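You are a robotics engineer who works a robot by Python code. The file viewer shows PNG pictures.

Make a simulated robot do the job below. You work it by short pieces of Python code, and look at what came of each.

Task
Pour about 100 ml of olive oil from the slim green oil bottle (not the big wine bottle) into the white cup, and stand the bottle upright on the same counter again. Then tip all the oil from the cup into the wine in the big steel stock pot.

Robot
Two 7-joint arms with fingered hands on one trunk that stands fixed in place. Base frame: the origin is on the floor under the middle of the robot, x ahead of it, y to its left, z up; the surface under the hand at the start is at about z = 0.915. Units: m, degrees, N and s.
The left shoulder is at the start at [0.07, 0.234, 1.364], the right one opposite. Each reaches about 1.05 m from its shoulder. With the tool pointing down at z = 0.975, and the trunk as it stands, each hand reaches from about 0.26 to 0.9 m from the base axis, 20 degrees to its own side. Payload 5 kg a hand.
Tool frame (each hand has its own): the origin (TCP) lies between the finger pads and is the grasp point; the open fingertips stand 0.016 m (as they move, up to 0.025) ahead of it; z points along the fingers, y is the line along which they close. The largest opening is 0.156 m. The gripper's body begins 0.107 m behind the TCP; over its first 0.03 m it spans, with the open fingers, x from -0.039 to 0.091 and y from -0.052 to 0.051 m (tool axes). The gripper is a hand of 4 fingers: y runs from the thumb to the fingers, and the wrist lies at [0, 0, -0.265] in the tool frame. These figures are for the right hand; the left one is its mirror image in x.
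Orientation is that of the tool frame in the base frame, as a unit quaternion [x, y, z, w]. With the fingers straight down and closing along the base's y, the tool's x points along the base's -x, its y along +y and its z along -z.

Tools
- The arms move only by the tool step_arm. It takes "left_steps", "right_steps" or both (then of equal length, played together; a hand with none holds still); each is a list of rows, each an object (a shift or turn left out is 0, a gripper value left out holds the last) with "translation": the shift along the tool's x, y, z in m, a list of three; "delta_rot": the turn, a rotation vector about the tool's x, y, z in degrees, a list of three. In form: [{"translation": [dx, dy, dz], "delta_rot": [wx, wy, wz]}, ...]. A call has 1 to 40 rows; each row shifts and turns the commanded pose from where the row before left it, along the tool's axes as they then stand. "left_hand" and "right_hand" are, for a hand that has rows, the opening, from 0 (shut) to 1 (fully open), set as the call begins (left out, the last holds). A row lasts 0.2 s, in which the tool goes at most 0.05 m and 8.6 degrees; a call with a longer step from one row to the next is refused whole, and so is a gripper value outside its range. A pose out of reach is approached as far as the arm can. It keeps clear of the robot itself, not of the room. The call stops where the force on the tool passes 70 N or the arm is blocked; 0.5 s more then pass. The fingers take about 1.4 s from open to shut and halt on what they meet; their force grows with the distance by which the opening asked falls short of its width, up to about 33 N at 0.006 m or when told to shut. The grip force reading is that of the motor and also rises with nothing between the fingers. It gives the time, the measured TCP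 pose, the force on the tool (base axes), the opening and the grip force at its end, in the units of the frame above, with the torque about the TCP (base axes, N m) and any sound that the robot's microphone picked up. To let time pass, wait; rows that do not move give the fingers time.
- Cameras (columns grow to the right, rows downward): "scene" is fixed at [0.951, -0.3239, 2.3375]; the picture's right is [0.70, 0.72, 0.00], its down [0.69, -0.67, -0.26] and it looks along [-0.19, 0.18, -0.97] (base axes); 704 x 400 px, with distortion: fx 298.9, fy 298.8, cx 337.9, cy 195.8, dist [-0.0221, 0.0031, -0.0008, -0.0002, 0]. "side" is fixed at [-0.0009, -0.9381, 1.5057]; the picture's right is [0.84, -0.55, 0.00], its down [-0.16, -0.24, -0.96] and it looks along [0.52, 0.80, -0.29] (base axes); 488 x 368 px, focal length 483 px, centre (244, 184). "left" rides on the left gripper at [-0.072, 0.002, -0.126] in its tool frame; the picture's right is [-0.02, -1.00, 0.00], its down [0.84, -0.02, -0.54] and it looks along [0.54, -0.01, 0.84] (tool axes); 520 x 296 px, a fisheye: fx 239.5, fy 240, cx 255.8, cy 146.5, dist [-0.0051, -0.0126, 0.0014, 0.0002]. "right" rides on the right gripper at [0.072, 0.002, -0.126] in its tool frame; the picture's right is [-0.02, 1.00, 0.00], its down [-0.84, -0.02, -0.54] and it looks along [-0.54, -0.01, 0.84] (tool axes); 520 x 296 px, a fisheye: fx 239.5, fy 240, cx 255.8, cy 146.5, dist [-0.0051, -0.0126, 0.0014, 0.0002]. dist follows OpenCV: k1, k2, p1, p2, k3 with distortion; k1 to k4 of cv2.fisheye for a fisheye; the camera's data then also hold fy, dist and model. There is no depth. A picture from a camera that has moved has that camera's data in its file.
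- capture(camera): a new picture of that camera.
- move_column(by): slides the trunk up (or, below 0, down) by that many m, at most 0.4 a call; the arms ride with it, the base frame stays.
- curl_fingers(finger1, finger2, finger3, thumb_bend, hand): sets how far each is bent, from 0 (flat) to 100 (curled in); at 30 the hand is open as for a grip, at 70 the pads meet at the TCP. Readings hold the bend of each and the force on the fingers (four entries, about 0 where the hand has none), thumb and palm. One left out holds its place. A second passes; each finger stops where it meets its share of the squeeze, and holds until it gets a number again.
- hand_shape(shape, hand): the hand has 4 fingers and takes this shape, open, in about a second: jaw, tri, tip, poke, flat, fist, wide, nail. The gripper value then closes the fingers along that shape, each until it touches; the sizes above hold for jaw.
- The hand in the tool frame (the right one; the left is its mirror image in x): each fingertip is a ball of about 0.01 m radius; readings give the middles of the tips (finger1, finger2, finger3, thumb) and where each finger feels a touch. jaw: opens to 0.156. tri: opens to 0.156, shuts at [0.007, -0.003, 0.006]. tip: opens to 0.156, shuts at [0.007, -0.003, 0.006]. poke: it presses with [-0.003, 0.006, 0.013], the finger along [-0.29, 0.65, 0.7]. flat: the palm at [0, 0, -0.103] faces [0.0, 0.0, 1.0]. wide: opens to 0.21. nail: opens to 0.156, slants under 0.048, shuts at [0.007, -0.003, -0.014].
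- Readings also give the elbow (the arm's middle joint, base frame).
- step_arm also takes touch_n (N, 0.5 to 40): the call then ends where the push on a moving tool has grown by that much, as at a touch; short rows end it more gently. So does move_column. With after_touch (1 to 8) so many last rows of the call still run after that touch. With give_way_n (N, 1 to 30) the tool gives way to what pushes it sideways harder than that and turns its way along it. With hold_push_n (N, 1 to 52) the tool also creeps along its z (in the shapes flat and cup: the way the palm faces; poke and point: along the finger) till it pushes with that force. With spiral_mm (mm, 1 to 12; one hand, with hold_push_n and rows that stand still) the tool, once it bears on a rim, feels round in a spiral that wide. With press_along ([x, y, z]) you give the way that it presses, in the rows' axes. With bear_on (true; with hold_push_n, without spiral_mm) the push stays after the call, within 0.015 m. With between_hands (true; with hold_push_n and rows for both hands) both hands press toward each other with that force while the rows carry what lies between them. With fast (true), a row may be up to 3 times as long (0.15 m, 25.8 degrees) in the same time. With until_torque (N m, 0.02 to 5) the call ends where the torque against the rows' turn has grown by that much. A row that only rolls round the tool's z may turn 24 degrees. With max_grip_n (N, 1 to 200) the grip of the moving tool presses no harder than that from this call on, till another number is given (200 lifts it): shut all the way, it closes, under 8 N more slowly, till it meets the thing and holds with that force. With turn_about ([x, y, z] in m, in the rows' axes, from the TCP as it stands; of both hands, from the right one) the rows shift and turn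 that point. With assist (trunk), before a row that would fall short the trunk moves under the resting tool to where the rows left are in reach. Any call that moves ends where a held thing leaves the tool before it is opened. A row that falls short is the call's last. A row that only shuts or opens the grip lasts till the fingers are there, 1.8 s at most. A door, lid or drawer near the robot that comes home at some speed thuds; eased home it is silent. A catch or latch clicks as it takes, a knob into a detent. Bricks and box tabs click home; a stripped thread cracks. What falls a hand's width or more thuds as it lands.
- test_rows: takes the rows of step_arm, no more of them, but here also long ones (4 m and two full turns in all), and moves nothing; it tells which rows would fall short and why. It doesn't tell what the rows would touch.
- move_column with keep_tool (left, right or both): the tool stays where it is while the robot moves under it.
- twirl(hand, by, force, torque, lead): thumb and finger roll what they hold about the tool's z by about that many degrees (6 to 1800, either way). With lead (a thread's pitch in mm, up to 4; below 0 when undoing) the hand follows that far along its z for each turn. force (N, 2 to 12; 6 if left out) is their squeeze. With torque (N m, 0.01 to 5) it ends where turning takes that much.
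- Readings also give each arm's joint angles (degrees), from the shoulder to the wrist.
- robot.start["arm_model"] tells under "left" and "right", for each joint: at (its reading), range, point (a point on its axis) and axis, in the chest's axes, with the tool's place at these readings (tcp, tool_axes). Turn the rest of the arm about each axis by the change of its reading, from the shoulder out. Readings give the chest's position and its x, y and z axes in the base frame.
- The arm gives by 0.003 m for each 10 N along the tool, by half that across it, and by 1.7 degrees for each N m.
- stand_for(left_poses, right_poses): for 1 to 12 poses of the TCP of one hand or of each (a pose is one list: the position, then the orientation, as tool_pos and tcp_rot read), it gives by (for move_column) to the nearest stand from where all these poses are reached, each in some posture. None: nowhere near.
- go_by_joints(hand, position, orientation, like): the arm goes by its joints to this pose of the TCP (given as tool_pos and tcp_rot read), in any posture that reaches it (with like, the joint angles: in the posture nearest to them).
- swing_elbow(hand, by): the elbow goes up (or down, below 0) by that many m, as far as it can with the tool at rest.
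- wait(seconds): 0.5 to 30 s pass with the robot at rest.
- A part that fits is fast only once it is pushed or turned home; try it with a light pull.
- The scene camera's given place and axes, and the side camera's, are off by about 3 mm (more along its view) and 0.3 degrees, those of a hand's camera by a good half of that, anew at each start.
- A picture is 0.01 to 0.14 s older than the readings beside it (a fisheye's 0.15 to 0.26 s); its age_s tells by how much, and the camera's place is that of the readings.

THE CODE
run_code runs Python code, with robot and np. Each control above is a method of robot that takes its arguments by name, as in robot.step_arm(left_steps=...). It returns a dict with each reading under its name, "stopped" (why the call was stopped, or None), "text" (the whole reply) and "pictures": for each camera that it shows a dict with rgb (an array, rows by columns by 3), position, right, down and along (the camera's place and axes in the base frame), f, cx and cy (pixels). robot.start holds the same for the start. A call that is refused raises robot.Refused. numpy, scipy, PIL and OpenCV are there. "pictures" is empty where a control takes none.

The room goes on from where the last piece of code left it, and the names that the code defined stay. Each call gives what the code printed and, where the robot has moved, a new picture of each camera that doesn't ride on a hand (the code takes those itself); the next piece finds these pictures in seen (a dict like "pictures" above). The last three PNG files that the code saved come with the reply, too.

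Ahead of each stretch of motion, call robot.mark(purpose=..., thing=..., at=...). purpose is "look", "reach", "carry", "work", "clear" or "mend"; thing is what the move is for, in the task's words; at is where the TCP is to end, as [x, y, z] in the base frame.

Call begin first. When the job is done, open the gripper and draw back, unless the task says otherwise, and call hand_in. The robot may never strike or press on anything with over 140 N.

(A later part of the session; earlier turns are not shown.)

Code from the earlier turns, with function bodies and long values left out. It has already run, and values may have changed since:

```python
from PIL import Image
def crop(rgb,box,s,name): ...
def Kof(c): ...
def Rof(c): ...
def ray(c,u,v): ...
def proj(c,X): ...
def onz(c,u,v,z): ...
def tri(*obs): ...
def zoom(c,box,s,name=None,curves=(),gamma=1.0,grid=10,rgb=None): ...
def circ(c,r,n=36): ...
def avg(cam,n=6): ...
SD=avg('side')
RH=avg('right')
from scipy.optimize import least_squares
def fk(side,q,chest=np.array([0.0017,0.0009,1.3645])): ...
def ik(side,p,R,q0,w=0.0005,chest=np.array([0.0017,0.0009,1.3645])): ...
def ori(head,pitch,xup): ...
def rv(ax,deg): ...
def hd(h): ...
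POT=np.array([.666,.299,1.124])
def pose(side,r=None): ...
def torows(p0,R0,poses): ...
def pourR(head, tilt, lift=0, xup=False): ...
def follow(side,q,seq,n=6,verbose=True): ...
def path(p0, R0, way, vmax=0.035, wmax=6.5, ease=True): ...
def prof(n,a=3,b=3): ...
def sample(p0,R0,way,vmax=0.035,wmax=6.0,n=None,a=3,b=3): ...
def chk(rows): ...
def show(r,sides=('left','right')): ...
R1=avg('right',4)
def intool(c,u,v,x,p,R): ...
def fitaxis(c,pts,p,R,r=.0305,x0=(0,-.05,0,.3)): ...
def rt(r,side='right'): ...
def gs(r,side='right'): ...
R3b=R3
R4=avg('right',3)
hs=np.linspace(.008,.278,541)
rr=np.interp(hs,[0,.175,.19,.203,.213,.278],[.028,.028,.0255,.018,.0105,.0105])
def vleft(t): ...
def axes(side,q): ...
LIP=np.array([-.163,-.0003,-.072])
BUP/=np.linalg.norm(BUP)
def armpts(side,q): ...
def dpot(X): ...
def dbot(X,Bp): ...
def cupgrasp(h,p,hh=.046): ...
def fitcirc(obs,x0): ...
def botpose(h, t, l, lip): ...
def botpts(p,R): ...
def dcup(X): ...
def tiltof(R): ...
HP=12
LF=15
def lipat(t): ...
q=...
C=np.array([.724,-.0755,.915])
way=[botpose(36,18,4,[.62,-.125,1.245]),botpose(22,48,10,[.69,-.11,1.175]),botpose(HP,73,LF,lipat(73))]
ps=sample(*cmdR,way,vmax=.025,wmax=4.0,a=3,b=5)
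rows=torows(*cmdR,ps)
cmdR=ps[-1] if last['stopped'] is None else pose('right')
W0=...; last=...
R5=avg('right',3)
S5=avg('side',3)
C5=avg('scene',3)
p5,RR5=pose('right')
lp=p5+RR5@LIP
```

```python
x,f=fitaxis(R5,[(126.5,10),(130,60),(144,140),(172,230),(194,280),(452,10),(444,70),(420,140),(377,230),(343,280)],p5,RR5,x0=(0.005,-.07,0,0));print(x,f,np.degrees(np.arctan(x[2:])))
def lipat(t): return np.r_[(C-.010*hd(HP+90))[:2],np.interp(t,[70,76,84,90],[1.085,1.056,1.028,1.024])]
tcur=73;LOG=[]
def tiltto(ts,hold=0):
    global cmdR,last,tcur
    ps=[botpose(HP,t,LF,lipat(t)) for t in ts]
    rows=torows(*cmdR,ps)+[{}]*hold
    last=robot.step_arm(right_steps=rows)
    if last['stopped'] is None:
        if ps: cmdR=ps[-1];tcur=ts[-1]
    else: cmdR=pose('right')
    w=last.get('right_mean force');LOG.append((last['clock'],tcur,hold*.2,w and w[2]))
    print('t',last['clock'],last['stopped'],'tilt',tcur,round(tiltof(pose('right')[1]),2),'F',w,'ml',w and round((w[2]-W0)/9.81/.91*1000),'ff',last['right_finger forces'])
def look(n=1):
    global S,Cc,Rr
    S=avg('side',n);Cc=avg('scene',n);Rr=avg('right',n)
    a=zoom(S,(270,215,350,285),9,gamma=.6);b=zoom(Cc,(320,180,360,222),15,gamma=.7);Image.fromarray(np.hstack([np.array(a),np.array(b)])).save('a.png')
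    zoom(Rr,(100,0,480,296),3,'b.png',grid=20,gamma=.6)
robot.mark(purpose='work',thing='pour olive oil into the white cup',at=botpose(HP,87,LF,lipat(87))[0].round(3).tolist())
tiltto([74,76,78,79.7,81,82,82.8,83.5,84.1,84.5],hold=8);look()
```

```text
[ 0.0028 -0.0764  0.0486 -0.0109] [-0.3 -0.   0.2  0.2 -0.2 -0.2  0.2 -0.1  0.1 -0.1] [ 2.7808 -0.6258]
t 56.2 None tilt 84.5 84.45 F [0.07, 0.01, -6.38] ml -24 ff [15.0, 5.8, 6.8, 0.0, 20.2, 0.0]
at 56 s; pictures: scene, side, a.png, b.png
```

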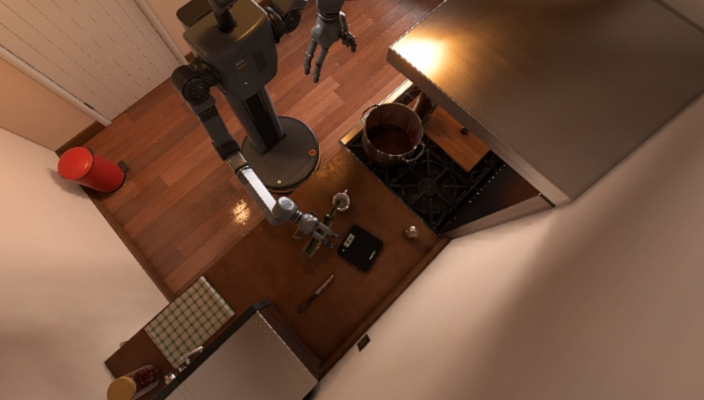

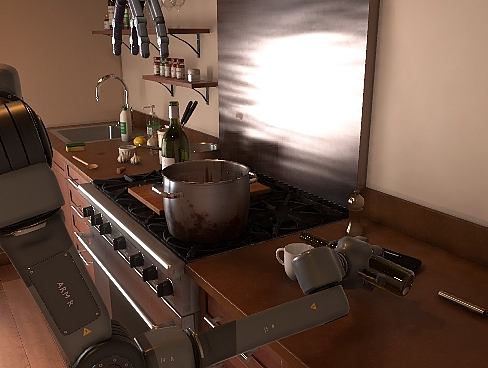

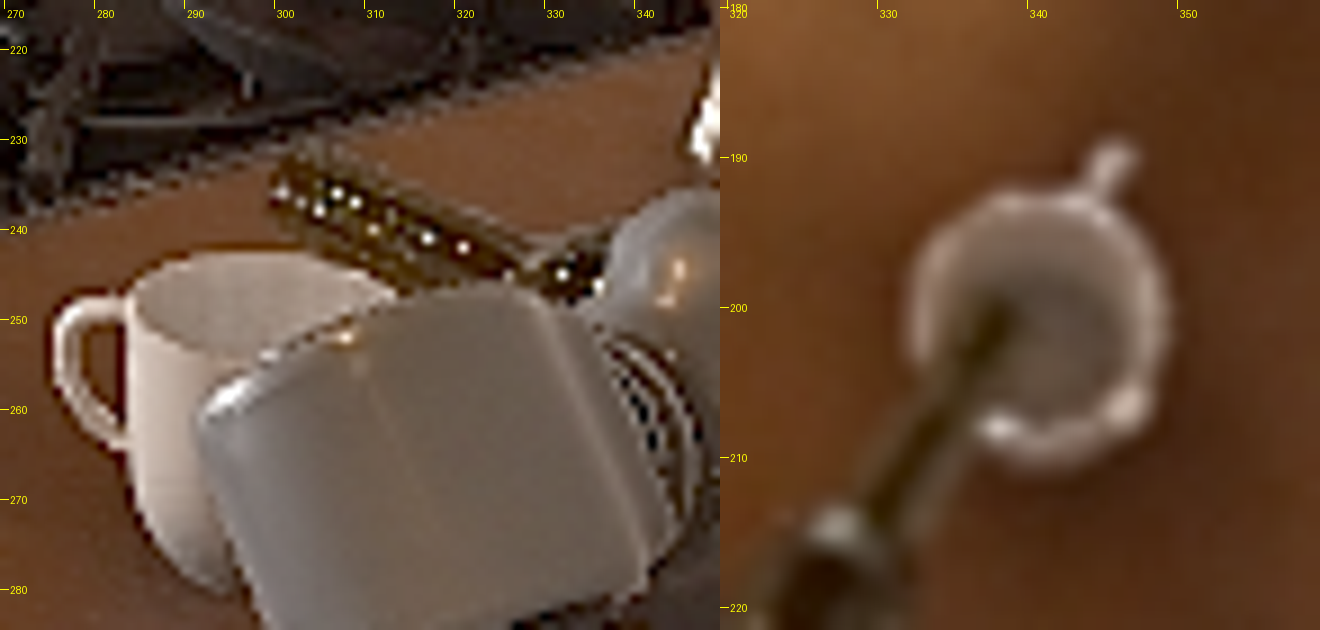

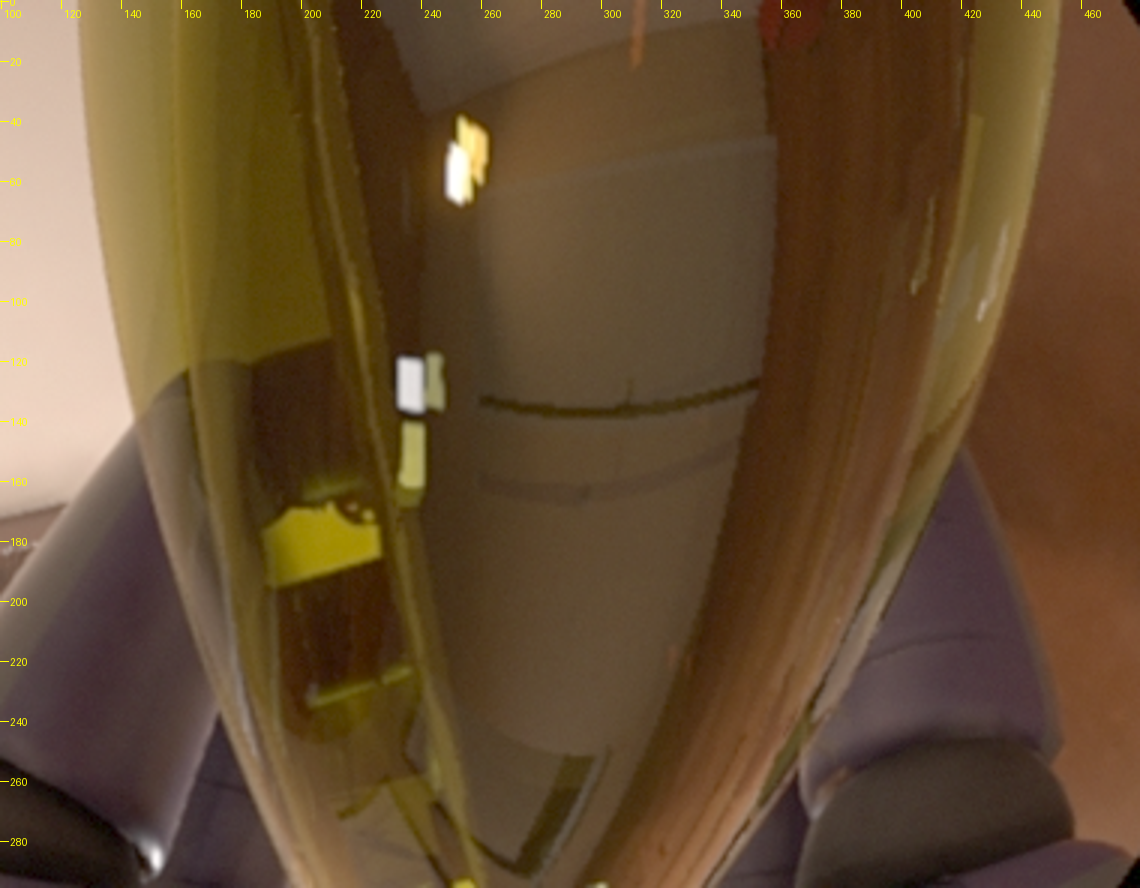

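```python
AXP=np.array([0,x[0],x[1]]);AXD=-np.array([1,x[2],x[3]]);AXD/=np.linalg.norm(AXD)
def level(c,pts,rin=.0275):
    p,R=pose('right');q=p+R@AXP;a=R@AXD;lip=q+.163*a;out=[]
    for u,v in pts:
        o,d=ray(c,u,v);oo=o-q;oo=oo-a*(a@oo);dd=d-a*(a@d)
        A=dd@dd;Bq=oo@dd;D=Bq*Bq-A*(oo@oo-rin**2)
        X=o+d*(-Bq-np.sqrt(max(D,0)))/A;out.append(X[2]-lip[2])
    t=np.arccos(a[2]);h=np.mean(out)
    d=(h+(.278-hs)*np.cos(t))/np.sin(t);u=np.clip(d/(rr*rin/.028),-1,1)
    V=((rr*rin/.028)**2*(np.pi-np.arccos(u)+u*np.sqrt(1-u*u))).sum()*(hs[1]-hs[0])*1e6
    return np.round(out,4),round(np.degrees(t),2),round(V)
print(level(Rr,[(203.5,10),(209,55),(217.5,100),(226,150),(246,240),(256,285)]))
```

```text
(array([-0.008 , -0.0079, -0.008 , -0.0079, -0.0079, -0.0078]), np.float64(83.53), 350)
at 56 s; pictures: none, as the robot has not moved
```

```python
Rr0=Rr
tiltto([85,85.5,86,86.4,86.7,87],hold=8);look()
```

```text
t 59.5 None tilt 87 87.03 F [-0.14, 0.2, -6.19] ml -2 ff [15.0, 5.9, 6.8, 0.1, 20.2, 0.0]
at 60 s; pictures: scene, side, a.png, b.png
```

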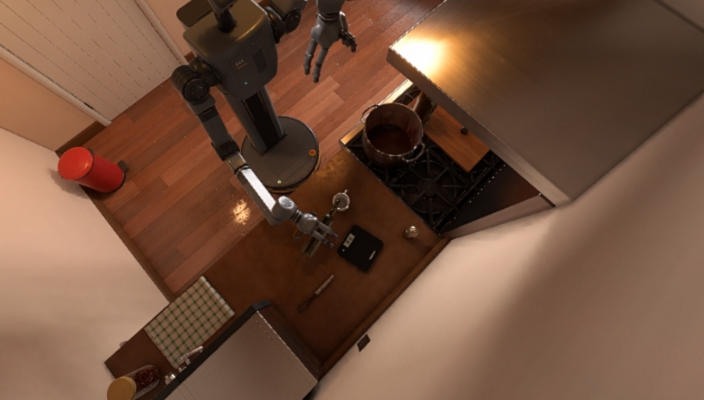

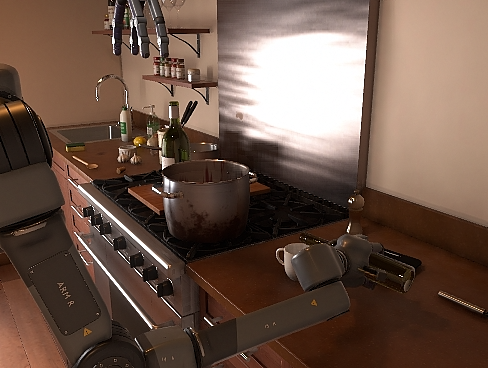

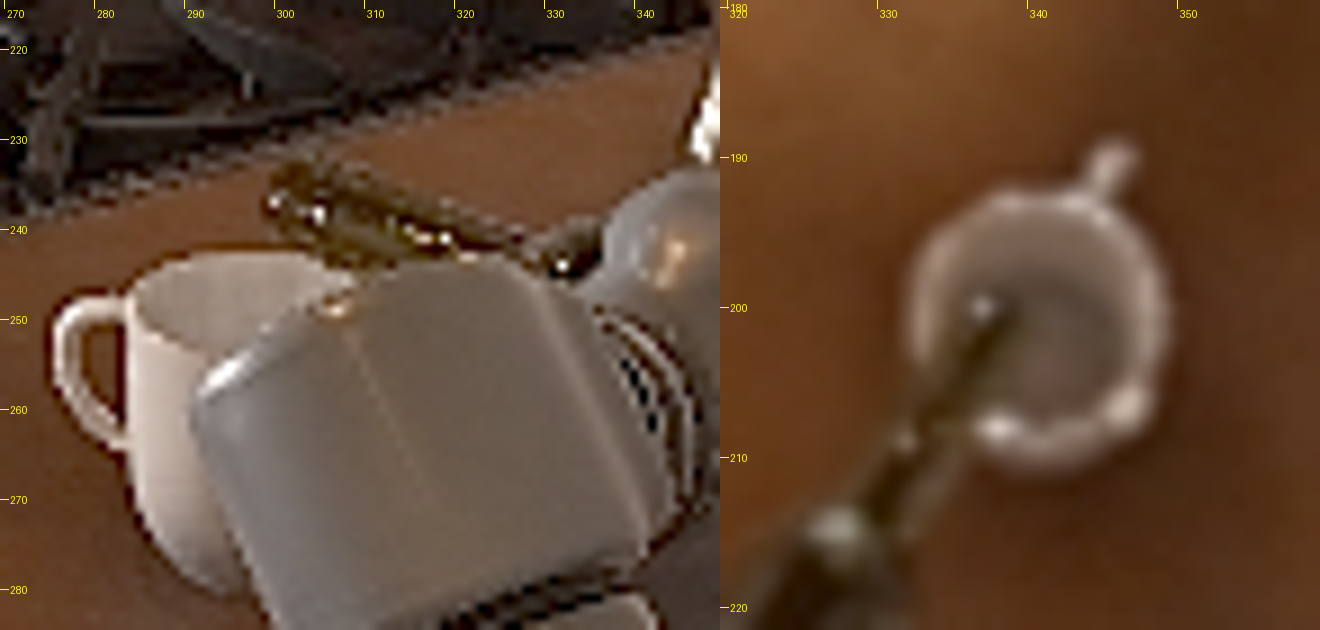

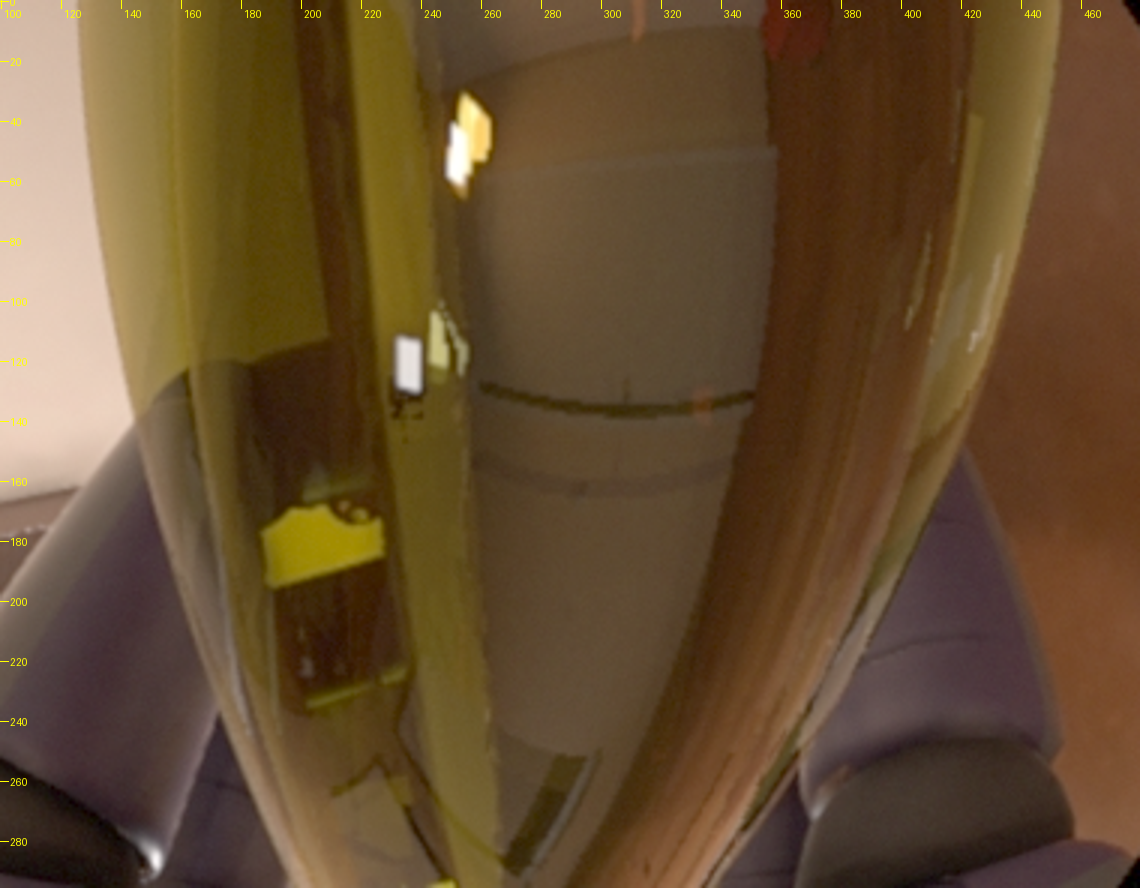

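```python
print(level(Rr,[(245,10),(250,80),(255,150),(258.5,200),(262,240),(266,280)]))
print(level(Rr,[(237.5,10),(243,80)]))
a=zoom(Rr0,(180,0,290,296),4,grid=10,gamma=.5);b=zoom(Rr,(180,0,290,296),4,grid=10,gamma=.5);Image.fromarray(np.hstack([np.array(a),np.array(b)])).save('a.png')
zoom(avg('side',3),(280,222,340,262),16,'b.png',gamma=.6)
```

```text
(array([-0.0025, -0.0026, -0.0026, -0.0027, -0.0028, -0.0032]), np.float64(86.11), 331)
(array([-0.0019, -0.0019]), np.float64(86.11), 341)
at 60 s; pictures: a.png, b.png
```

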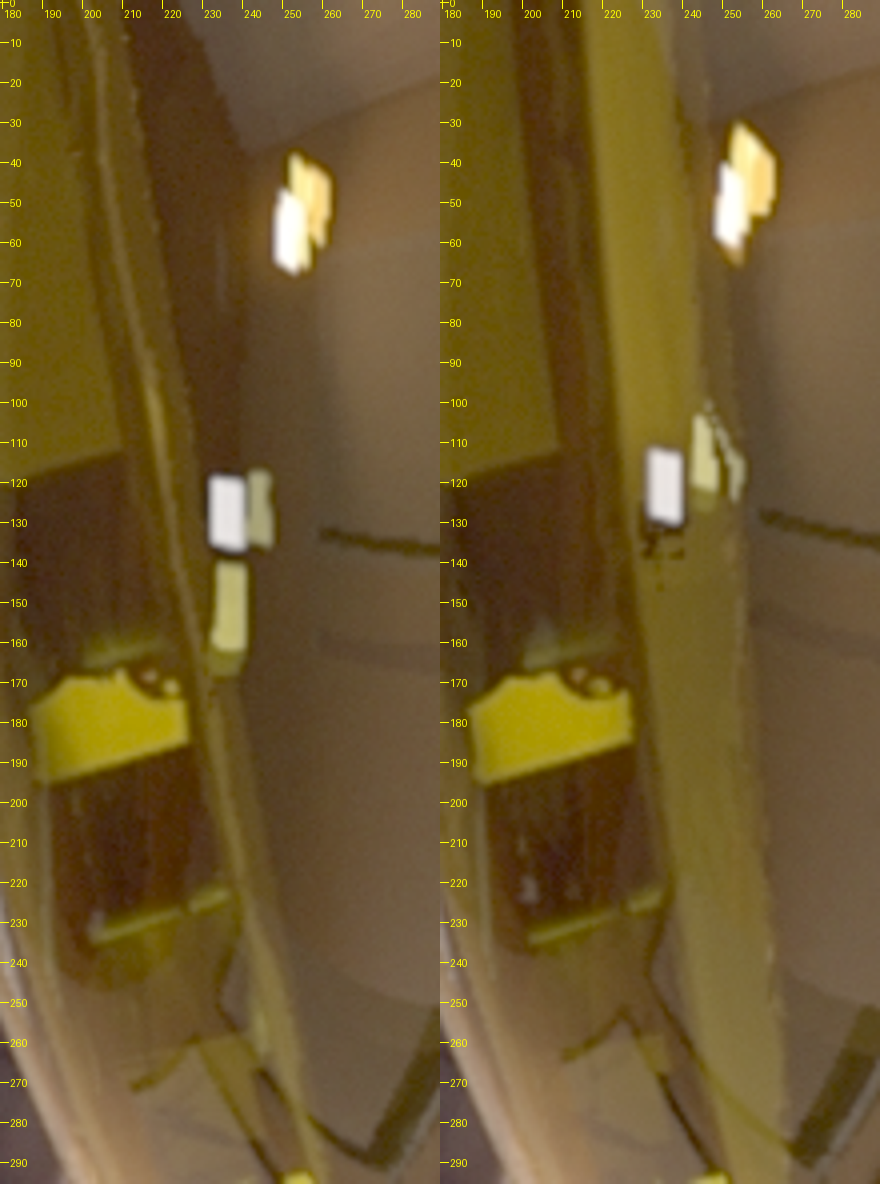

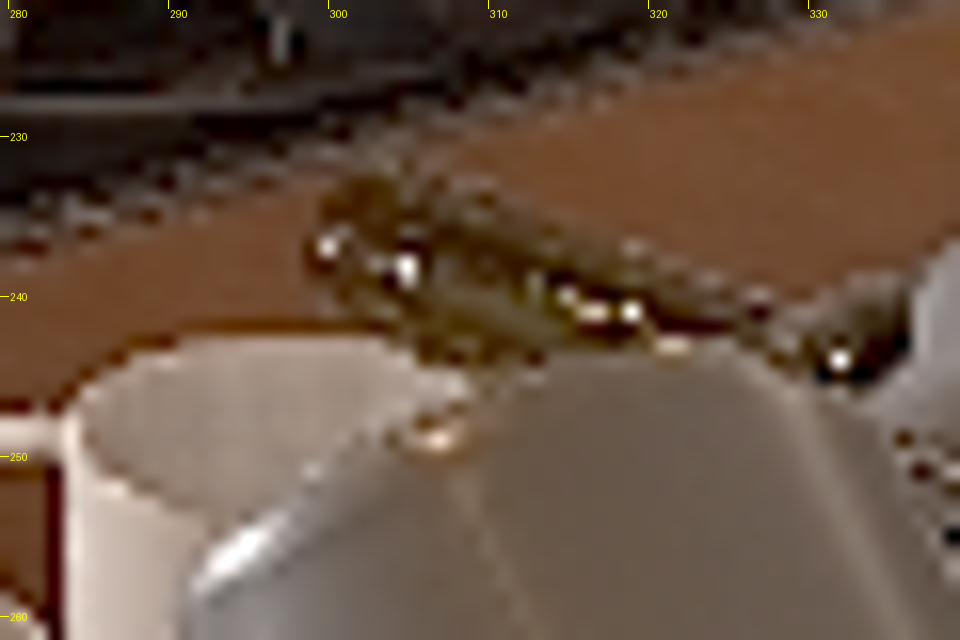

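```python
Rr1=Rr
def lipat(t): return np.r_[(C-.010*hd(HP+90))[:2],np.interp(t,[70,76,84,90],[1.085,1.056,1.028,1.024])]
def look(n=1):
    global S,Cc,Rr
    S=avg('side',n);Cc=avg('scene',n);Rr=avg('right',n)
    a=zoom(S,(275,222,335,267),14,gamma=.6);b=zoom(Cc,(320,180,360,222),15,gamma=.7);Image.fromarray(np.hstack([np.array(a),np.array(b)])).save('a.png')
    zoom(Rr,(190,0,380,296),4,'b.png',grid=10,gamma=.5)
tiltto([87.4,87.8,88.2,88.5],hold=7);look()
```

```text
t 61.8 None tilt 88.5 88.28 F [0.23, 0.15, -6.17] ml 0 ff [15.1, 5.8, 6.7, 0.1, 20.2, 0.0]
at 62 s; pictures: scene, side, a.png, b.png
```

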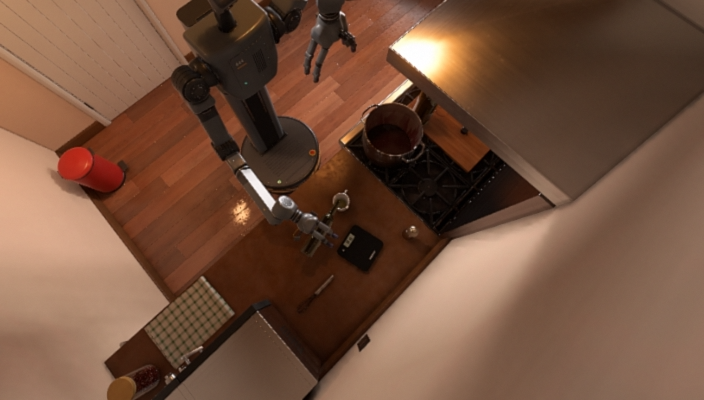

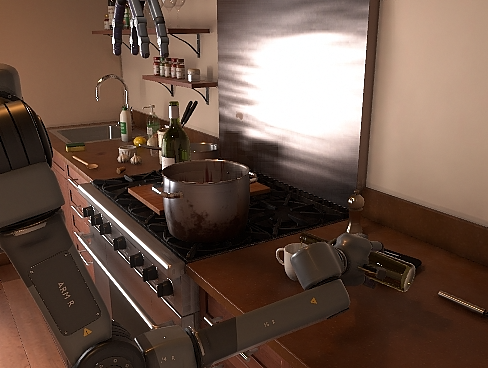

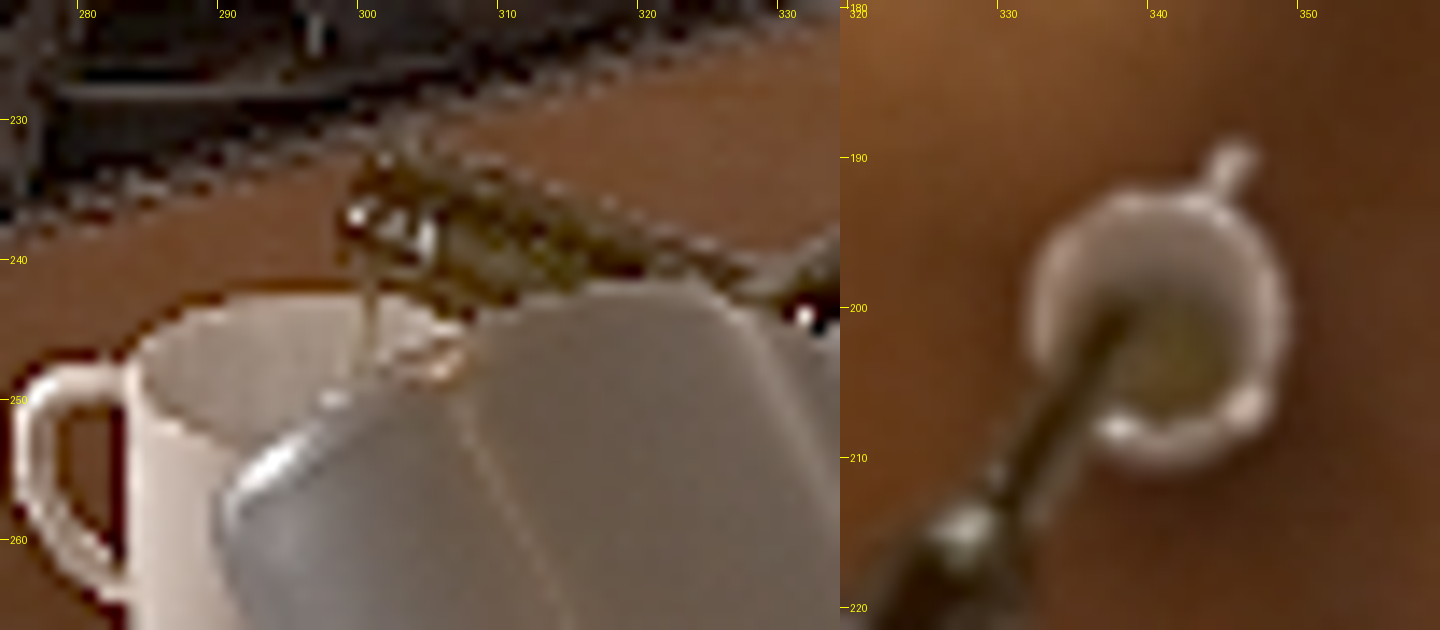

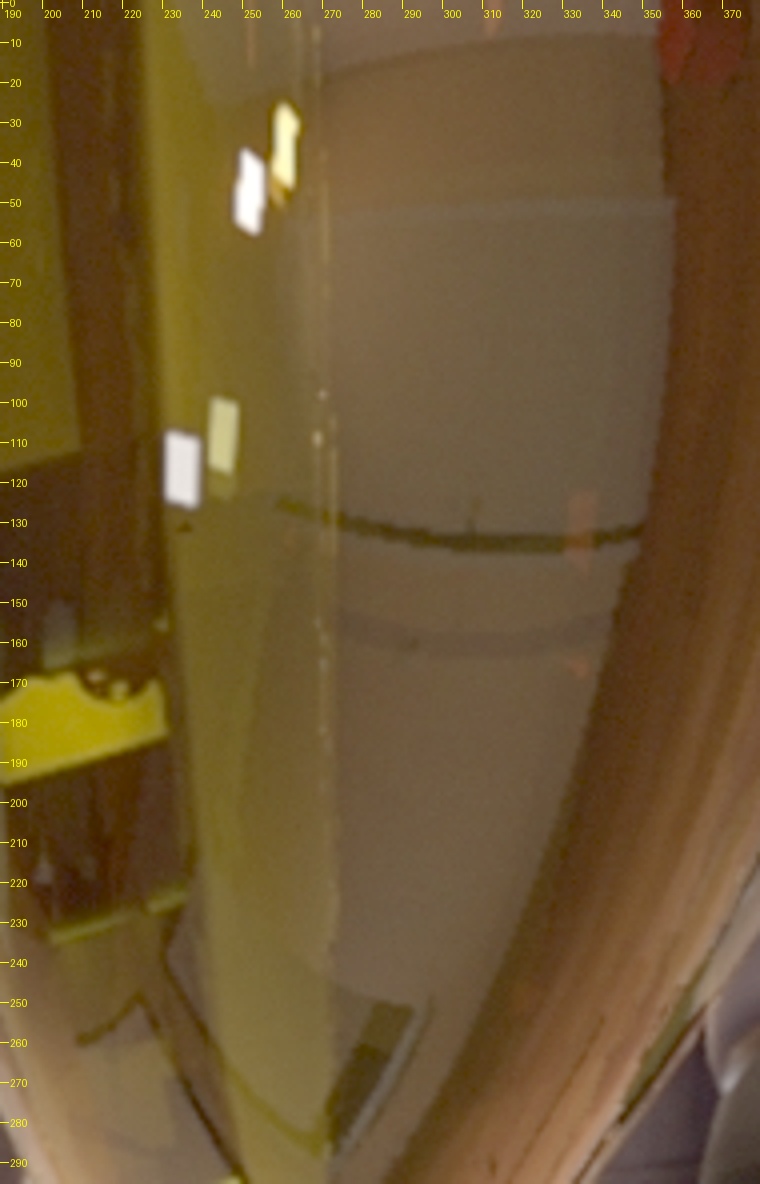

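```python
from scipy.ndimage import map_coordinates
pT,RT=pose('right');Mc=Rof(Rr)@RT;tc=RT.T@(Rr['position']-pT)
def toolof(c):
    R=Rof(c).T@Mc;U,_,Vt=np.linalg.svd(R);R=U@Vt;return c['position']-R@tc,R
def vol(h,t,rin=.0275):
    r_=rr*rin/.028;u=np.clip((h+(.278-hs)*np.cos(t))/np.sin(t)/r_,-1,1)
    return (r_**2*(np.pi-np.arccos(u)+u*np.sqrt(1-u*u))).sum()*(hs[1]-hs[0])*1e6
def lvl(c,rin=.0275,dbg=False):
    p,R=toolof(c);q=p+R@AXP;a=R@AXD;lip=q+.163*a;t=np.arccos(a[2])
    up=np.array([0,0,1.])-a*a[2];up/=np.linalg.norm(up);sd=np.cross(a,up)
    if sd@(c['position']-q)<0: sd=-sd
    im=c['rgb'].astype(float);Y=(im[...,1]-im[...,2])/(im[...,1]+im[...,2]+10)
    s=np.linspace(-.072,.01,120);Hs=np.arange(-.016,.012,.00005);sc=[]
    for h in Hs:
        d=np.clip((h+(.163-s)*a[2])/up[2],-rin,rin);X=q+np.outer(s,a)+np.outer(d,up)+np.outer(np.sqrt(rin**2-d**2),sd)
        uv=proj(c,X);ok=(uv[:,1]>2)&(uv[:,1]<293);uv=uv[ok]
        g=sum(map_coordinates(Y,[uv[:,1],uv[:,0]-k],order=1)-map_coordinates(Y,[uv[:,1],uv[:,0]+k],order=1) for k in(1.5,3))
        sc.append(np.median(g))
    sc=np.array(sc)
    from scipy.signal import find_peaks
    pk,_=find_peaks(sc,height=.03,distance=8)
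    return [(round(Hs[i]*1000,2),round(vol(Hs[i],t,rin)),round(sc[i],2)) for i in pk],round(np.degrees(t),2)
for c in (Rr0,Rr1,Rr): print(lvl(c))
Rr2=Rr
look();print(lvl(Rr))
```

```text
([(np.float64(-10.75), 322, np.float64(0.25)), (np.float64(-9.8), 332, np.float64(0.08)), (np.float64(-7.55), 356, np.float64(0.07))], np.float64(83.44))
([(np.float64(-15.9), 187, np.float64(0.06)), (np.float64(-15.4), 192, np.float64(0.06)), (np.float64(-3.9), 323, np.float64(0.22)), (np.float64(-3.45), 328, np.float64(0.18)), (np.float64(-2.75), 336, np.float64(0.06)), (np.float64(1.3), 380, np.float64(0.08))], np.float64(85.96))
([(np.float64(-14.6), 156, np.float64(0.05)), (np.float64(-12.1), 183, np.float64(0.07)), (np.float64(-11.65), 187, np.float64(0.06)), (np.float64(-11.0), 195, np.float64(0.05)), (np.float64(-10.4), 201, np.float64(0.05)), (np.float64(-9.95), 206, np.float64(0.03)), (np.float64(-0.9), 314, np.float64(0.07)), (np.float64(-0.5), 318, np.float64(0.15)), (np.float64(0.25), 327, np.float64(0.05)), (np.float64(0.9), 335, np.float64(0.06)), (np.float64(1.3), 339, np.float64(0.06)), (np.float64(1.8), 345, np.float64(0.06)), (np.float64(2.25), 350, np.float64(0.05)), (np.float64(2.7), 355, np.float64(0.04)), (np.float64(6.1), 391, np.float64(0.11)), (np.float64(6.65), 397, np.float64(0.05))], np.float64(87.36))
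([(np.float64(-15.2), 150, np.float64(0.04)), (np.float64(-14.8), 154, np.float64(0.05)), (np.float64(-14.4), 159, np.float64(0.04)), (np.float64(-11.85), 185, np.float64(0.07)), (np.float64(-11.35), 191, np.float64(0.07)), (np.float64(-10.9), 196, np.float64(0.05)), (np.float64(-10.35), 202, np.float64(0.04)), (np.float64(-2.3), 297, np.float64(0.06)), (np.float64(-1.7), 304, np.float64(0.12)), (np.float64(0.5), 330, np.float64(0.06)), (np.float64(1.0), 336, np.float64(0.08)), (np.float64(1.55), 342, np.float64(0.06)), (np.float64(1.95), 347, np.float64(0.06)), (np.float64(2.4), 352, np.float64(0.04)), (np.float64(6.1), 391, np.float64(0.11)), (np.float64(6.5), 395, np.float64(0.05))], np.float64(87.36))
at 66 s; pictures: a.png, b.png
```

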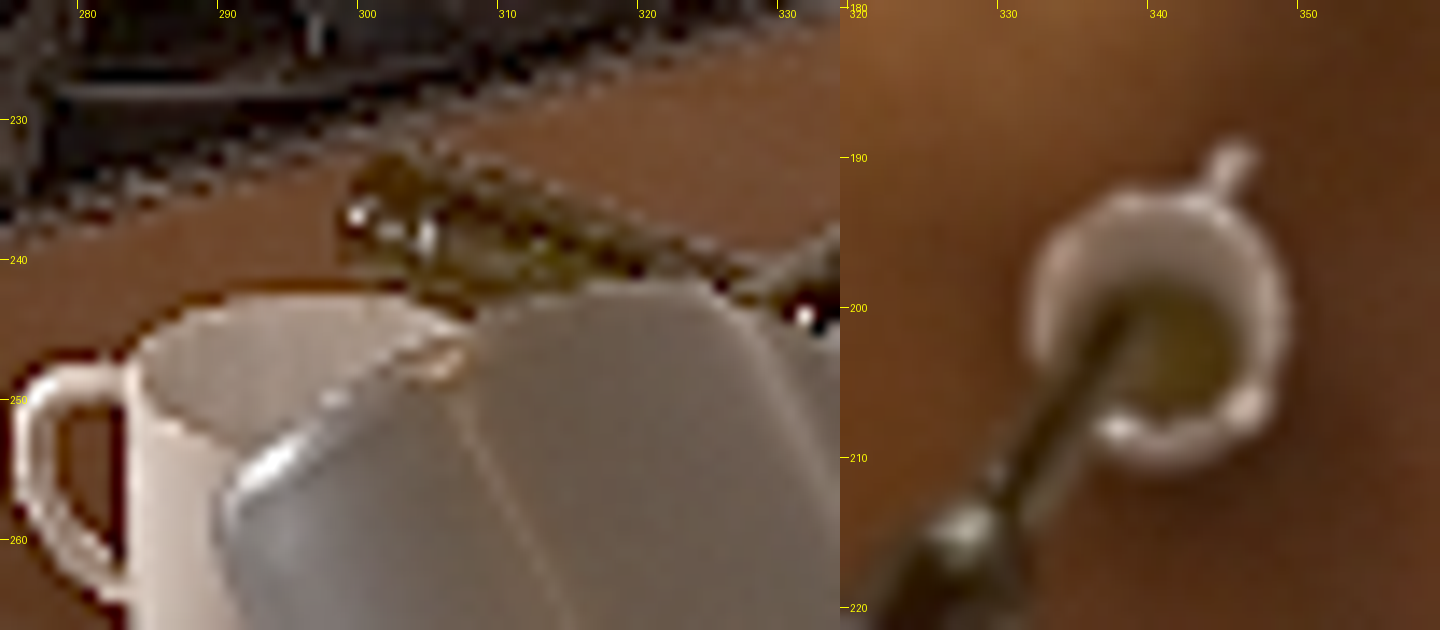

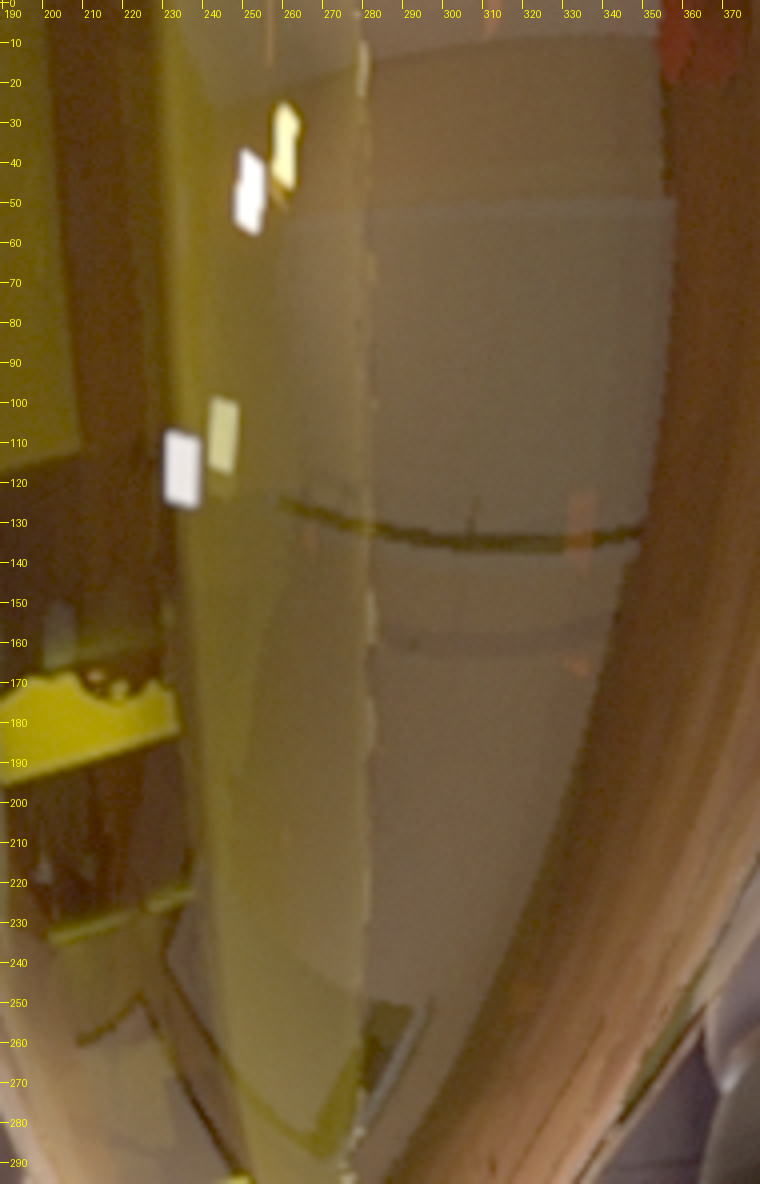

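```python
V0=322.5
def poured(c):
    pk,t=lvl(c);pk=[p for p in pk if -6<p[0]<4];b=max(pk,key=lambda p:p[2]);return 'h',float(b[0]),'poured',V0-b[1],'score',float(b[2]),'tilt',float(t)
print([(t,round(V0-vol(-.0017,np.radians(t)))) for t in (87.36,88,89,89.5,90,90.5)])
tiltto([88.9,89.3,89.7,90.1,90.5],hold=20)
look();print(poured(Rr))
```

```text
[(87.36, 18), (88, 39), (89, 72), (89.5, 88), (90, 105), (90.5, 121)]
t 74.1 None tilt 90.5 90.61 F [0.04, 0.02, -5.84] ml 37 ff [14.8, 5.9, 6.7, 0.1, 20.3, 0.0]
('h', -3.2, 'poured', 113.5, 'score', 0.1, 'tilt', 89.7)
at 75 s; pictures: scene, side, a.png, b.png
```

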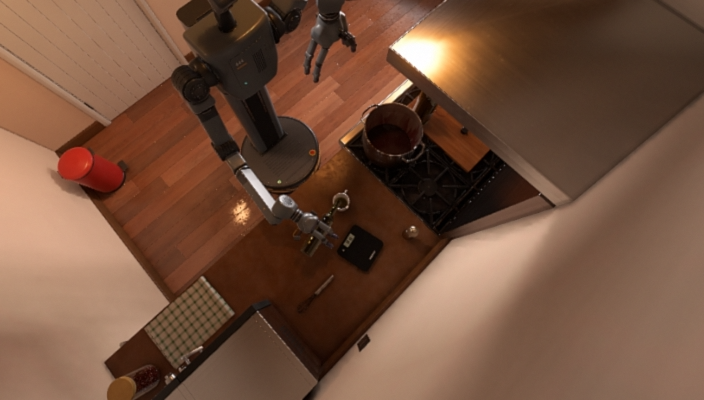

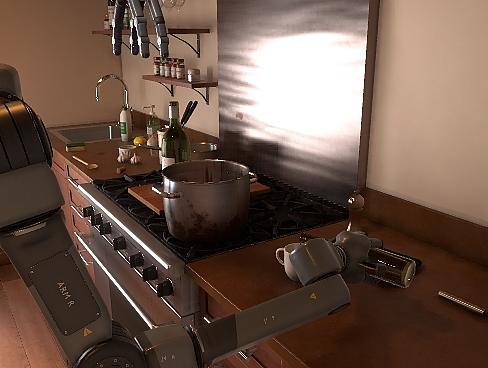

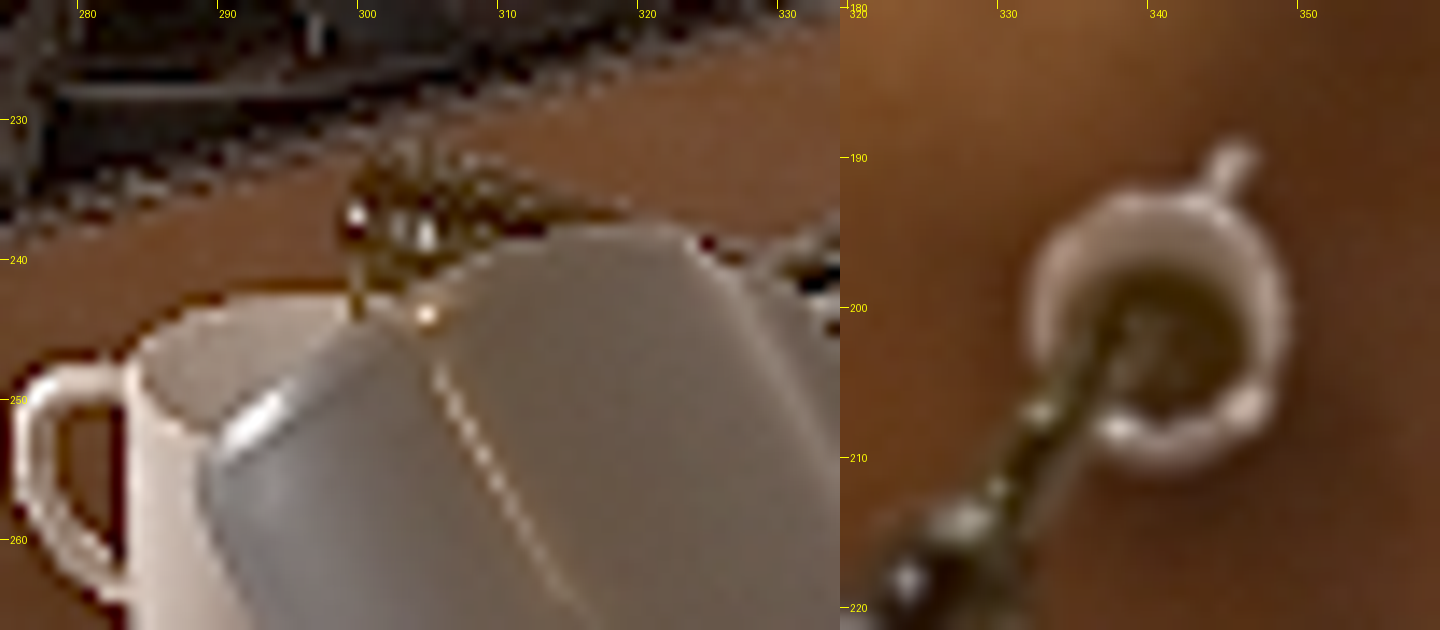

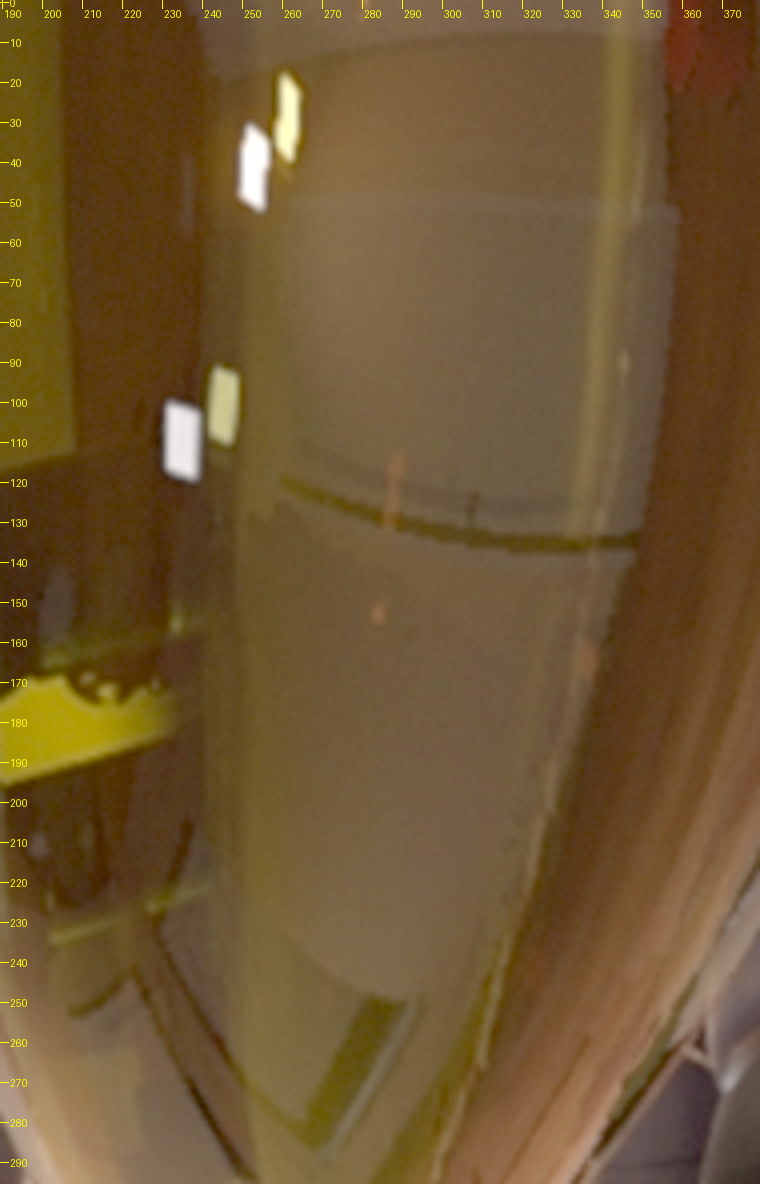

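```python
def lvlm(c,pts,rin=.0275):
    p,R=toolof(c);q=p+R@AXP;a=R@AXD;lip=q+.163*a;out=[]
    for u,v in pts:
        o,d=ray(c,u,v);oo=o-q;oo=oo-a*(a@oo);dd=d-a*(a@d)
        A=dd@dd;Bq=oo@dd;D=Bq*Bq-A*(oo@oo-rin**2)
        X=o+d*(-Bq-np.sqrt(max(D,0)))/A;out.append(X[2]-lip[2])
    return np.round(np.array(out)*1000,1),round(vol(np.mean(out),np.arccos(a[2]),rin),1)
Rr3=Rr
print(lvlm(Rr3,[(351,30),(347,90),(341.5,130),(328.5,200),(313,255),(301,290)]))
print(lvlm(Rr0,[(212,10),(218,55),(226.5,100),(235.5,150),(252,240),(258,280)]))
last=robot.wait(seconds=3);print(last['clock'],last['right_mean force'])
look()
```

```text
(array([ 1.9,  1.3,  0.9,  0. , -0.9, -1.9]), np.float64(250.9))
(array([-10.9, -10.8, -10.9, -11. , -10.9, -10.5]), np.float64(321.0))
80.8 [-0.12, 0.04, -5.52]
at 81 s; pictures: scene, side, a.png, b.png
```

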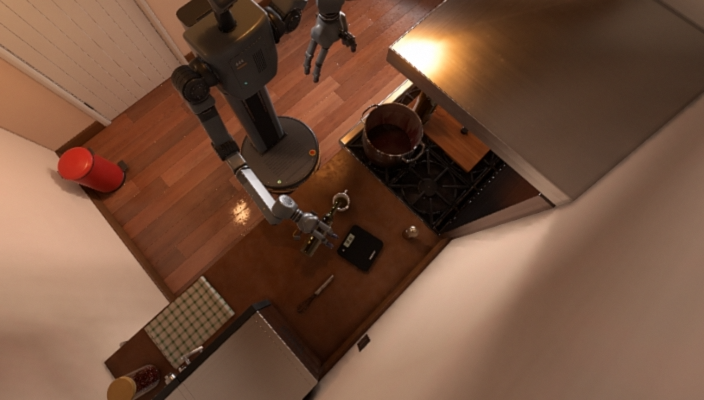

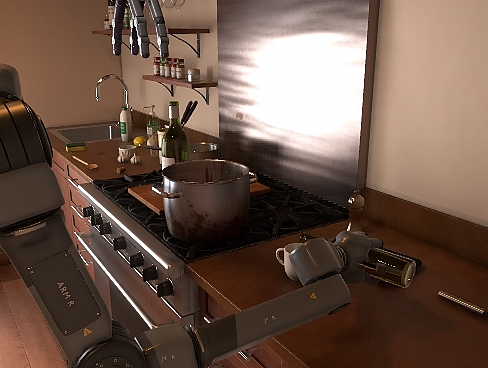

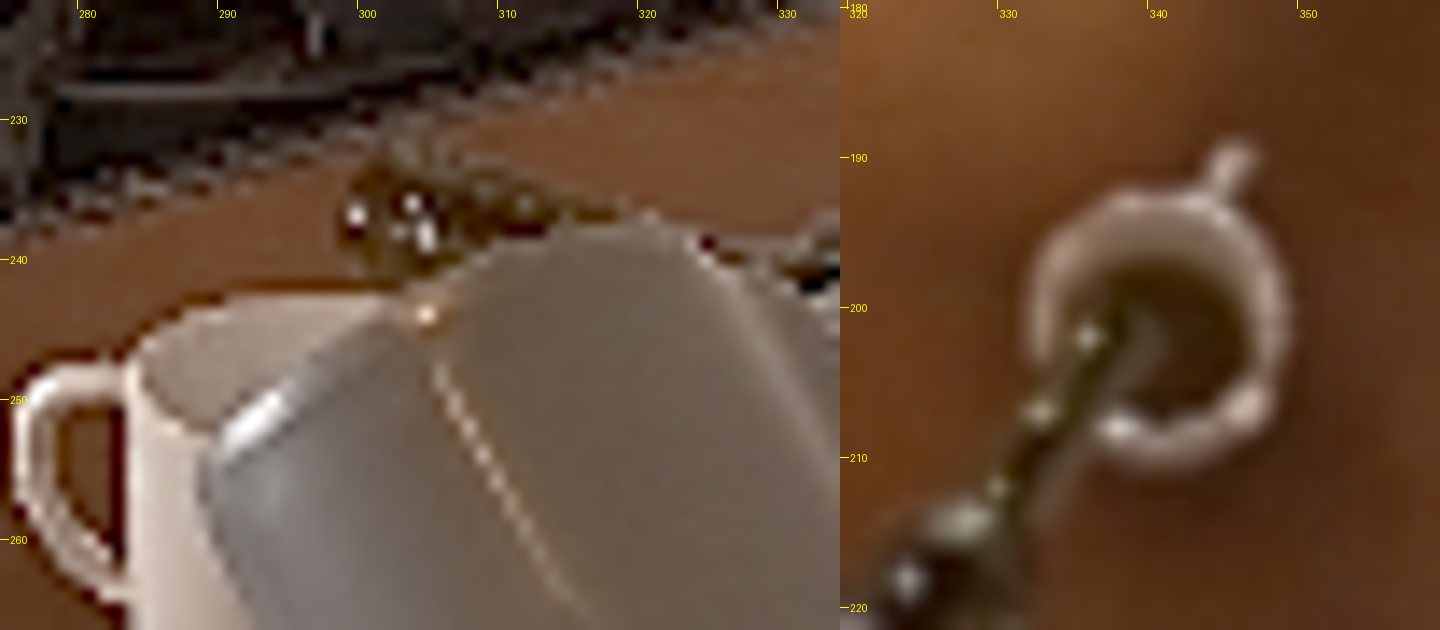

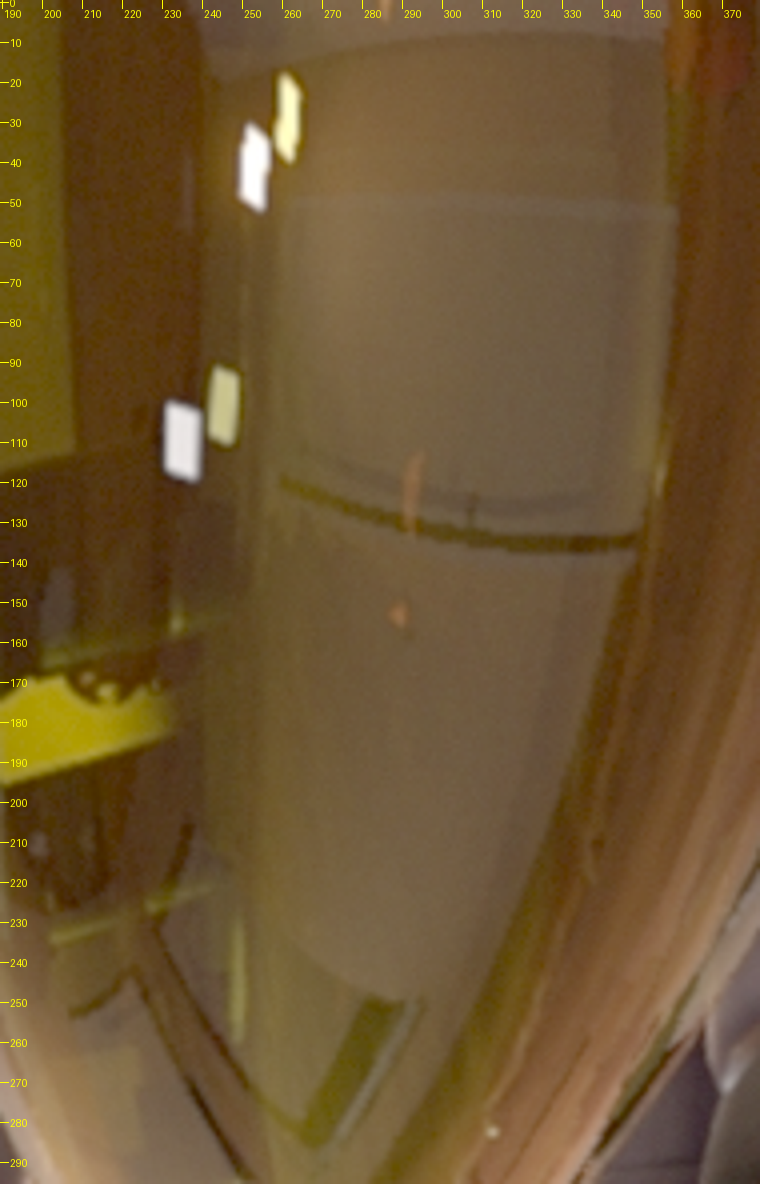

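```python
last=robot.wait(seconds=12);w=last['right_mean force'];print(last['clock'],w,last['left_mean force'],'ml',(w[2]-W0)/9.81/.91*1000)
look(4);Rr4=Rr
zoom(Rr,(110,0,470,296),4,'b.png',grid=10,gamma=.5)
d=np.abs(Rr4['rgb'].astype(float)-Rr3['rgb'].astype(float))*8
zoom(Rr,(250,0,420,296),4,'c.png',grid=10,rgb=np.clip(d,0,255).astype(np.uint8))
```

```text
96.6 [0.06, -0.07, -5.4] [0.01, 0.02, 0.03] ml 86.2542146945816
at 98 s; pictures: scene, side, a.png, b.png, c.png
```

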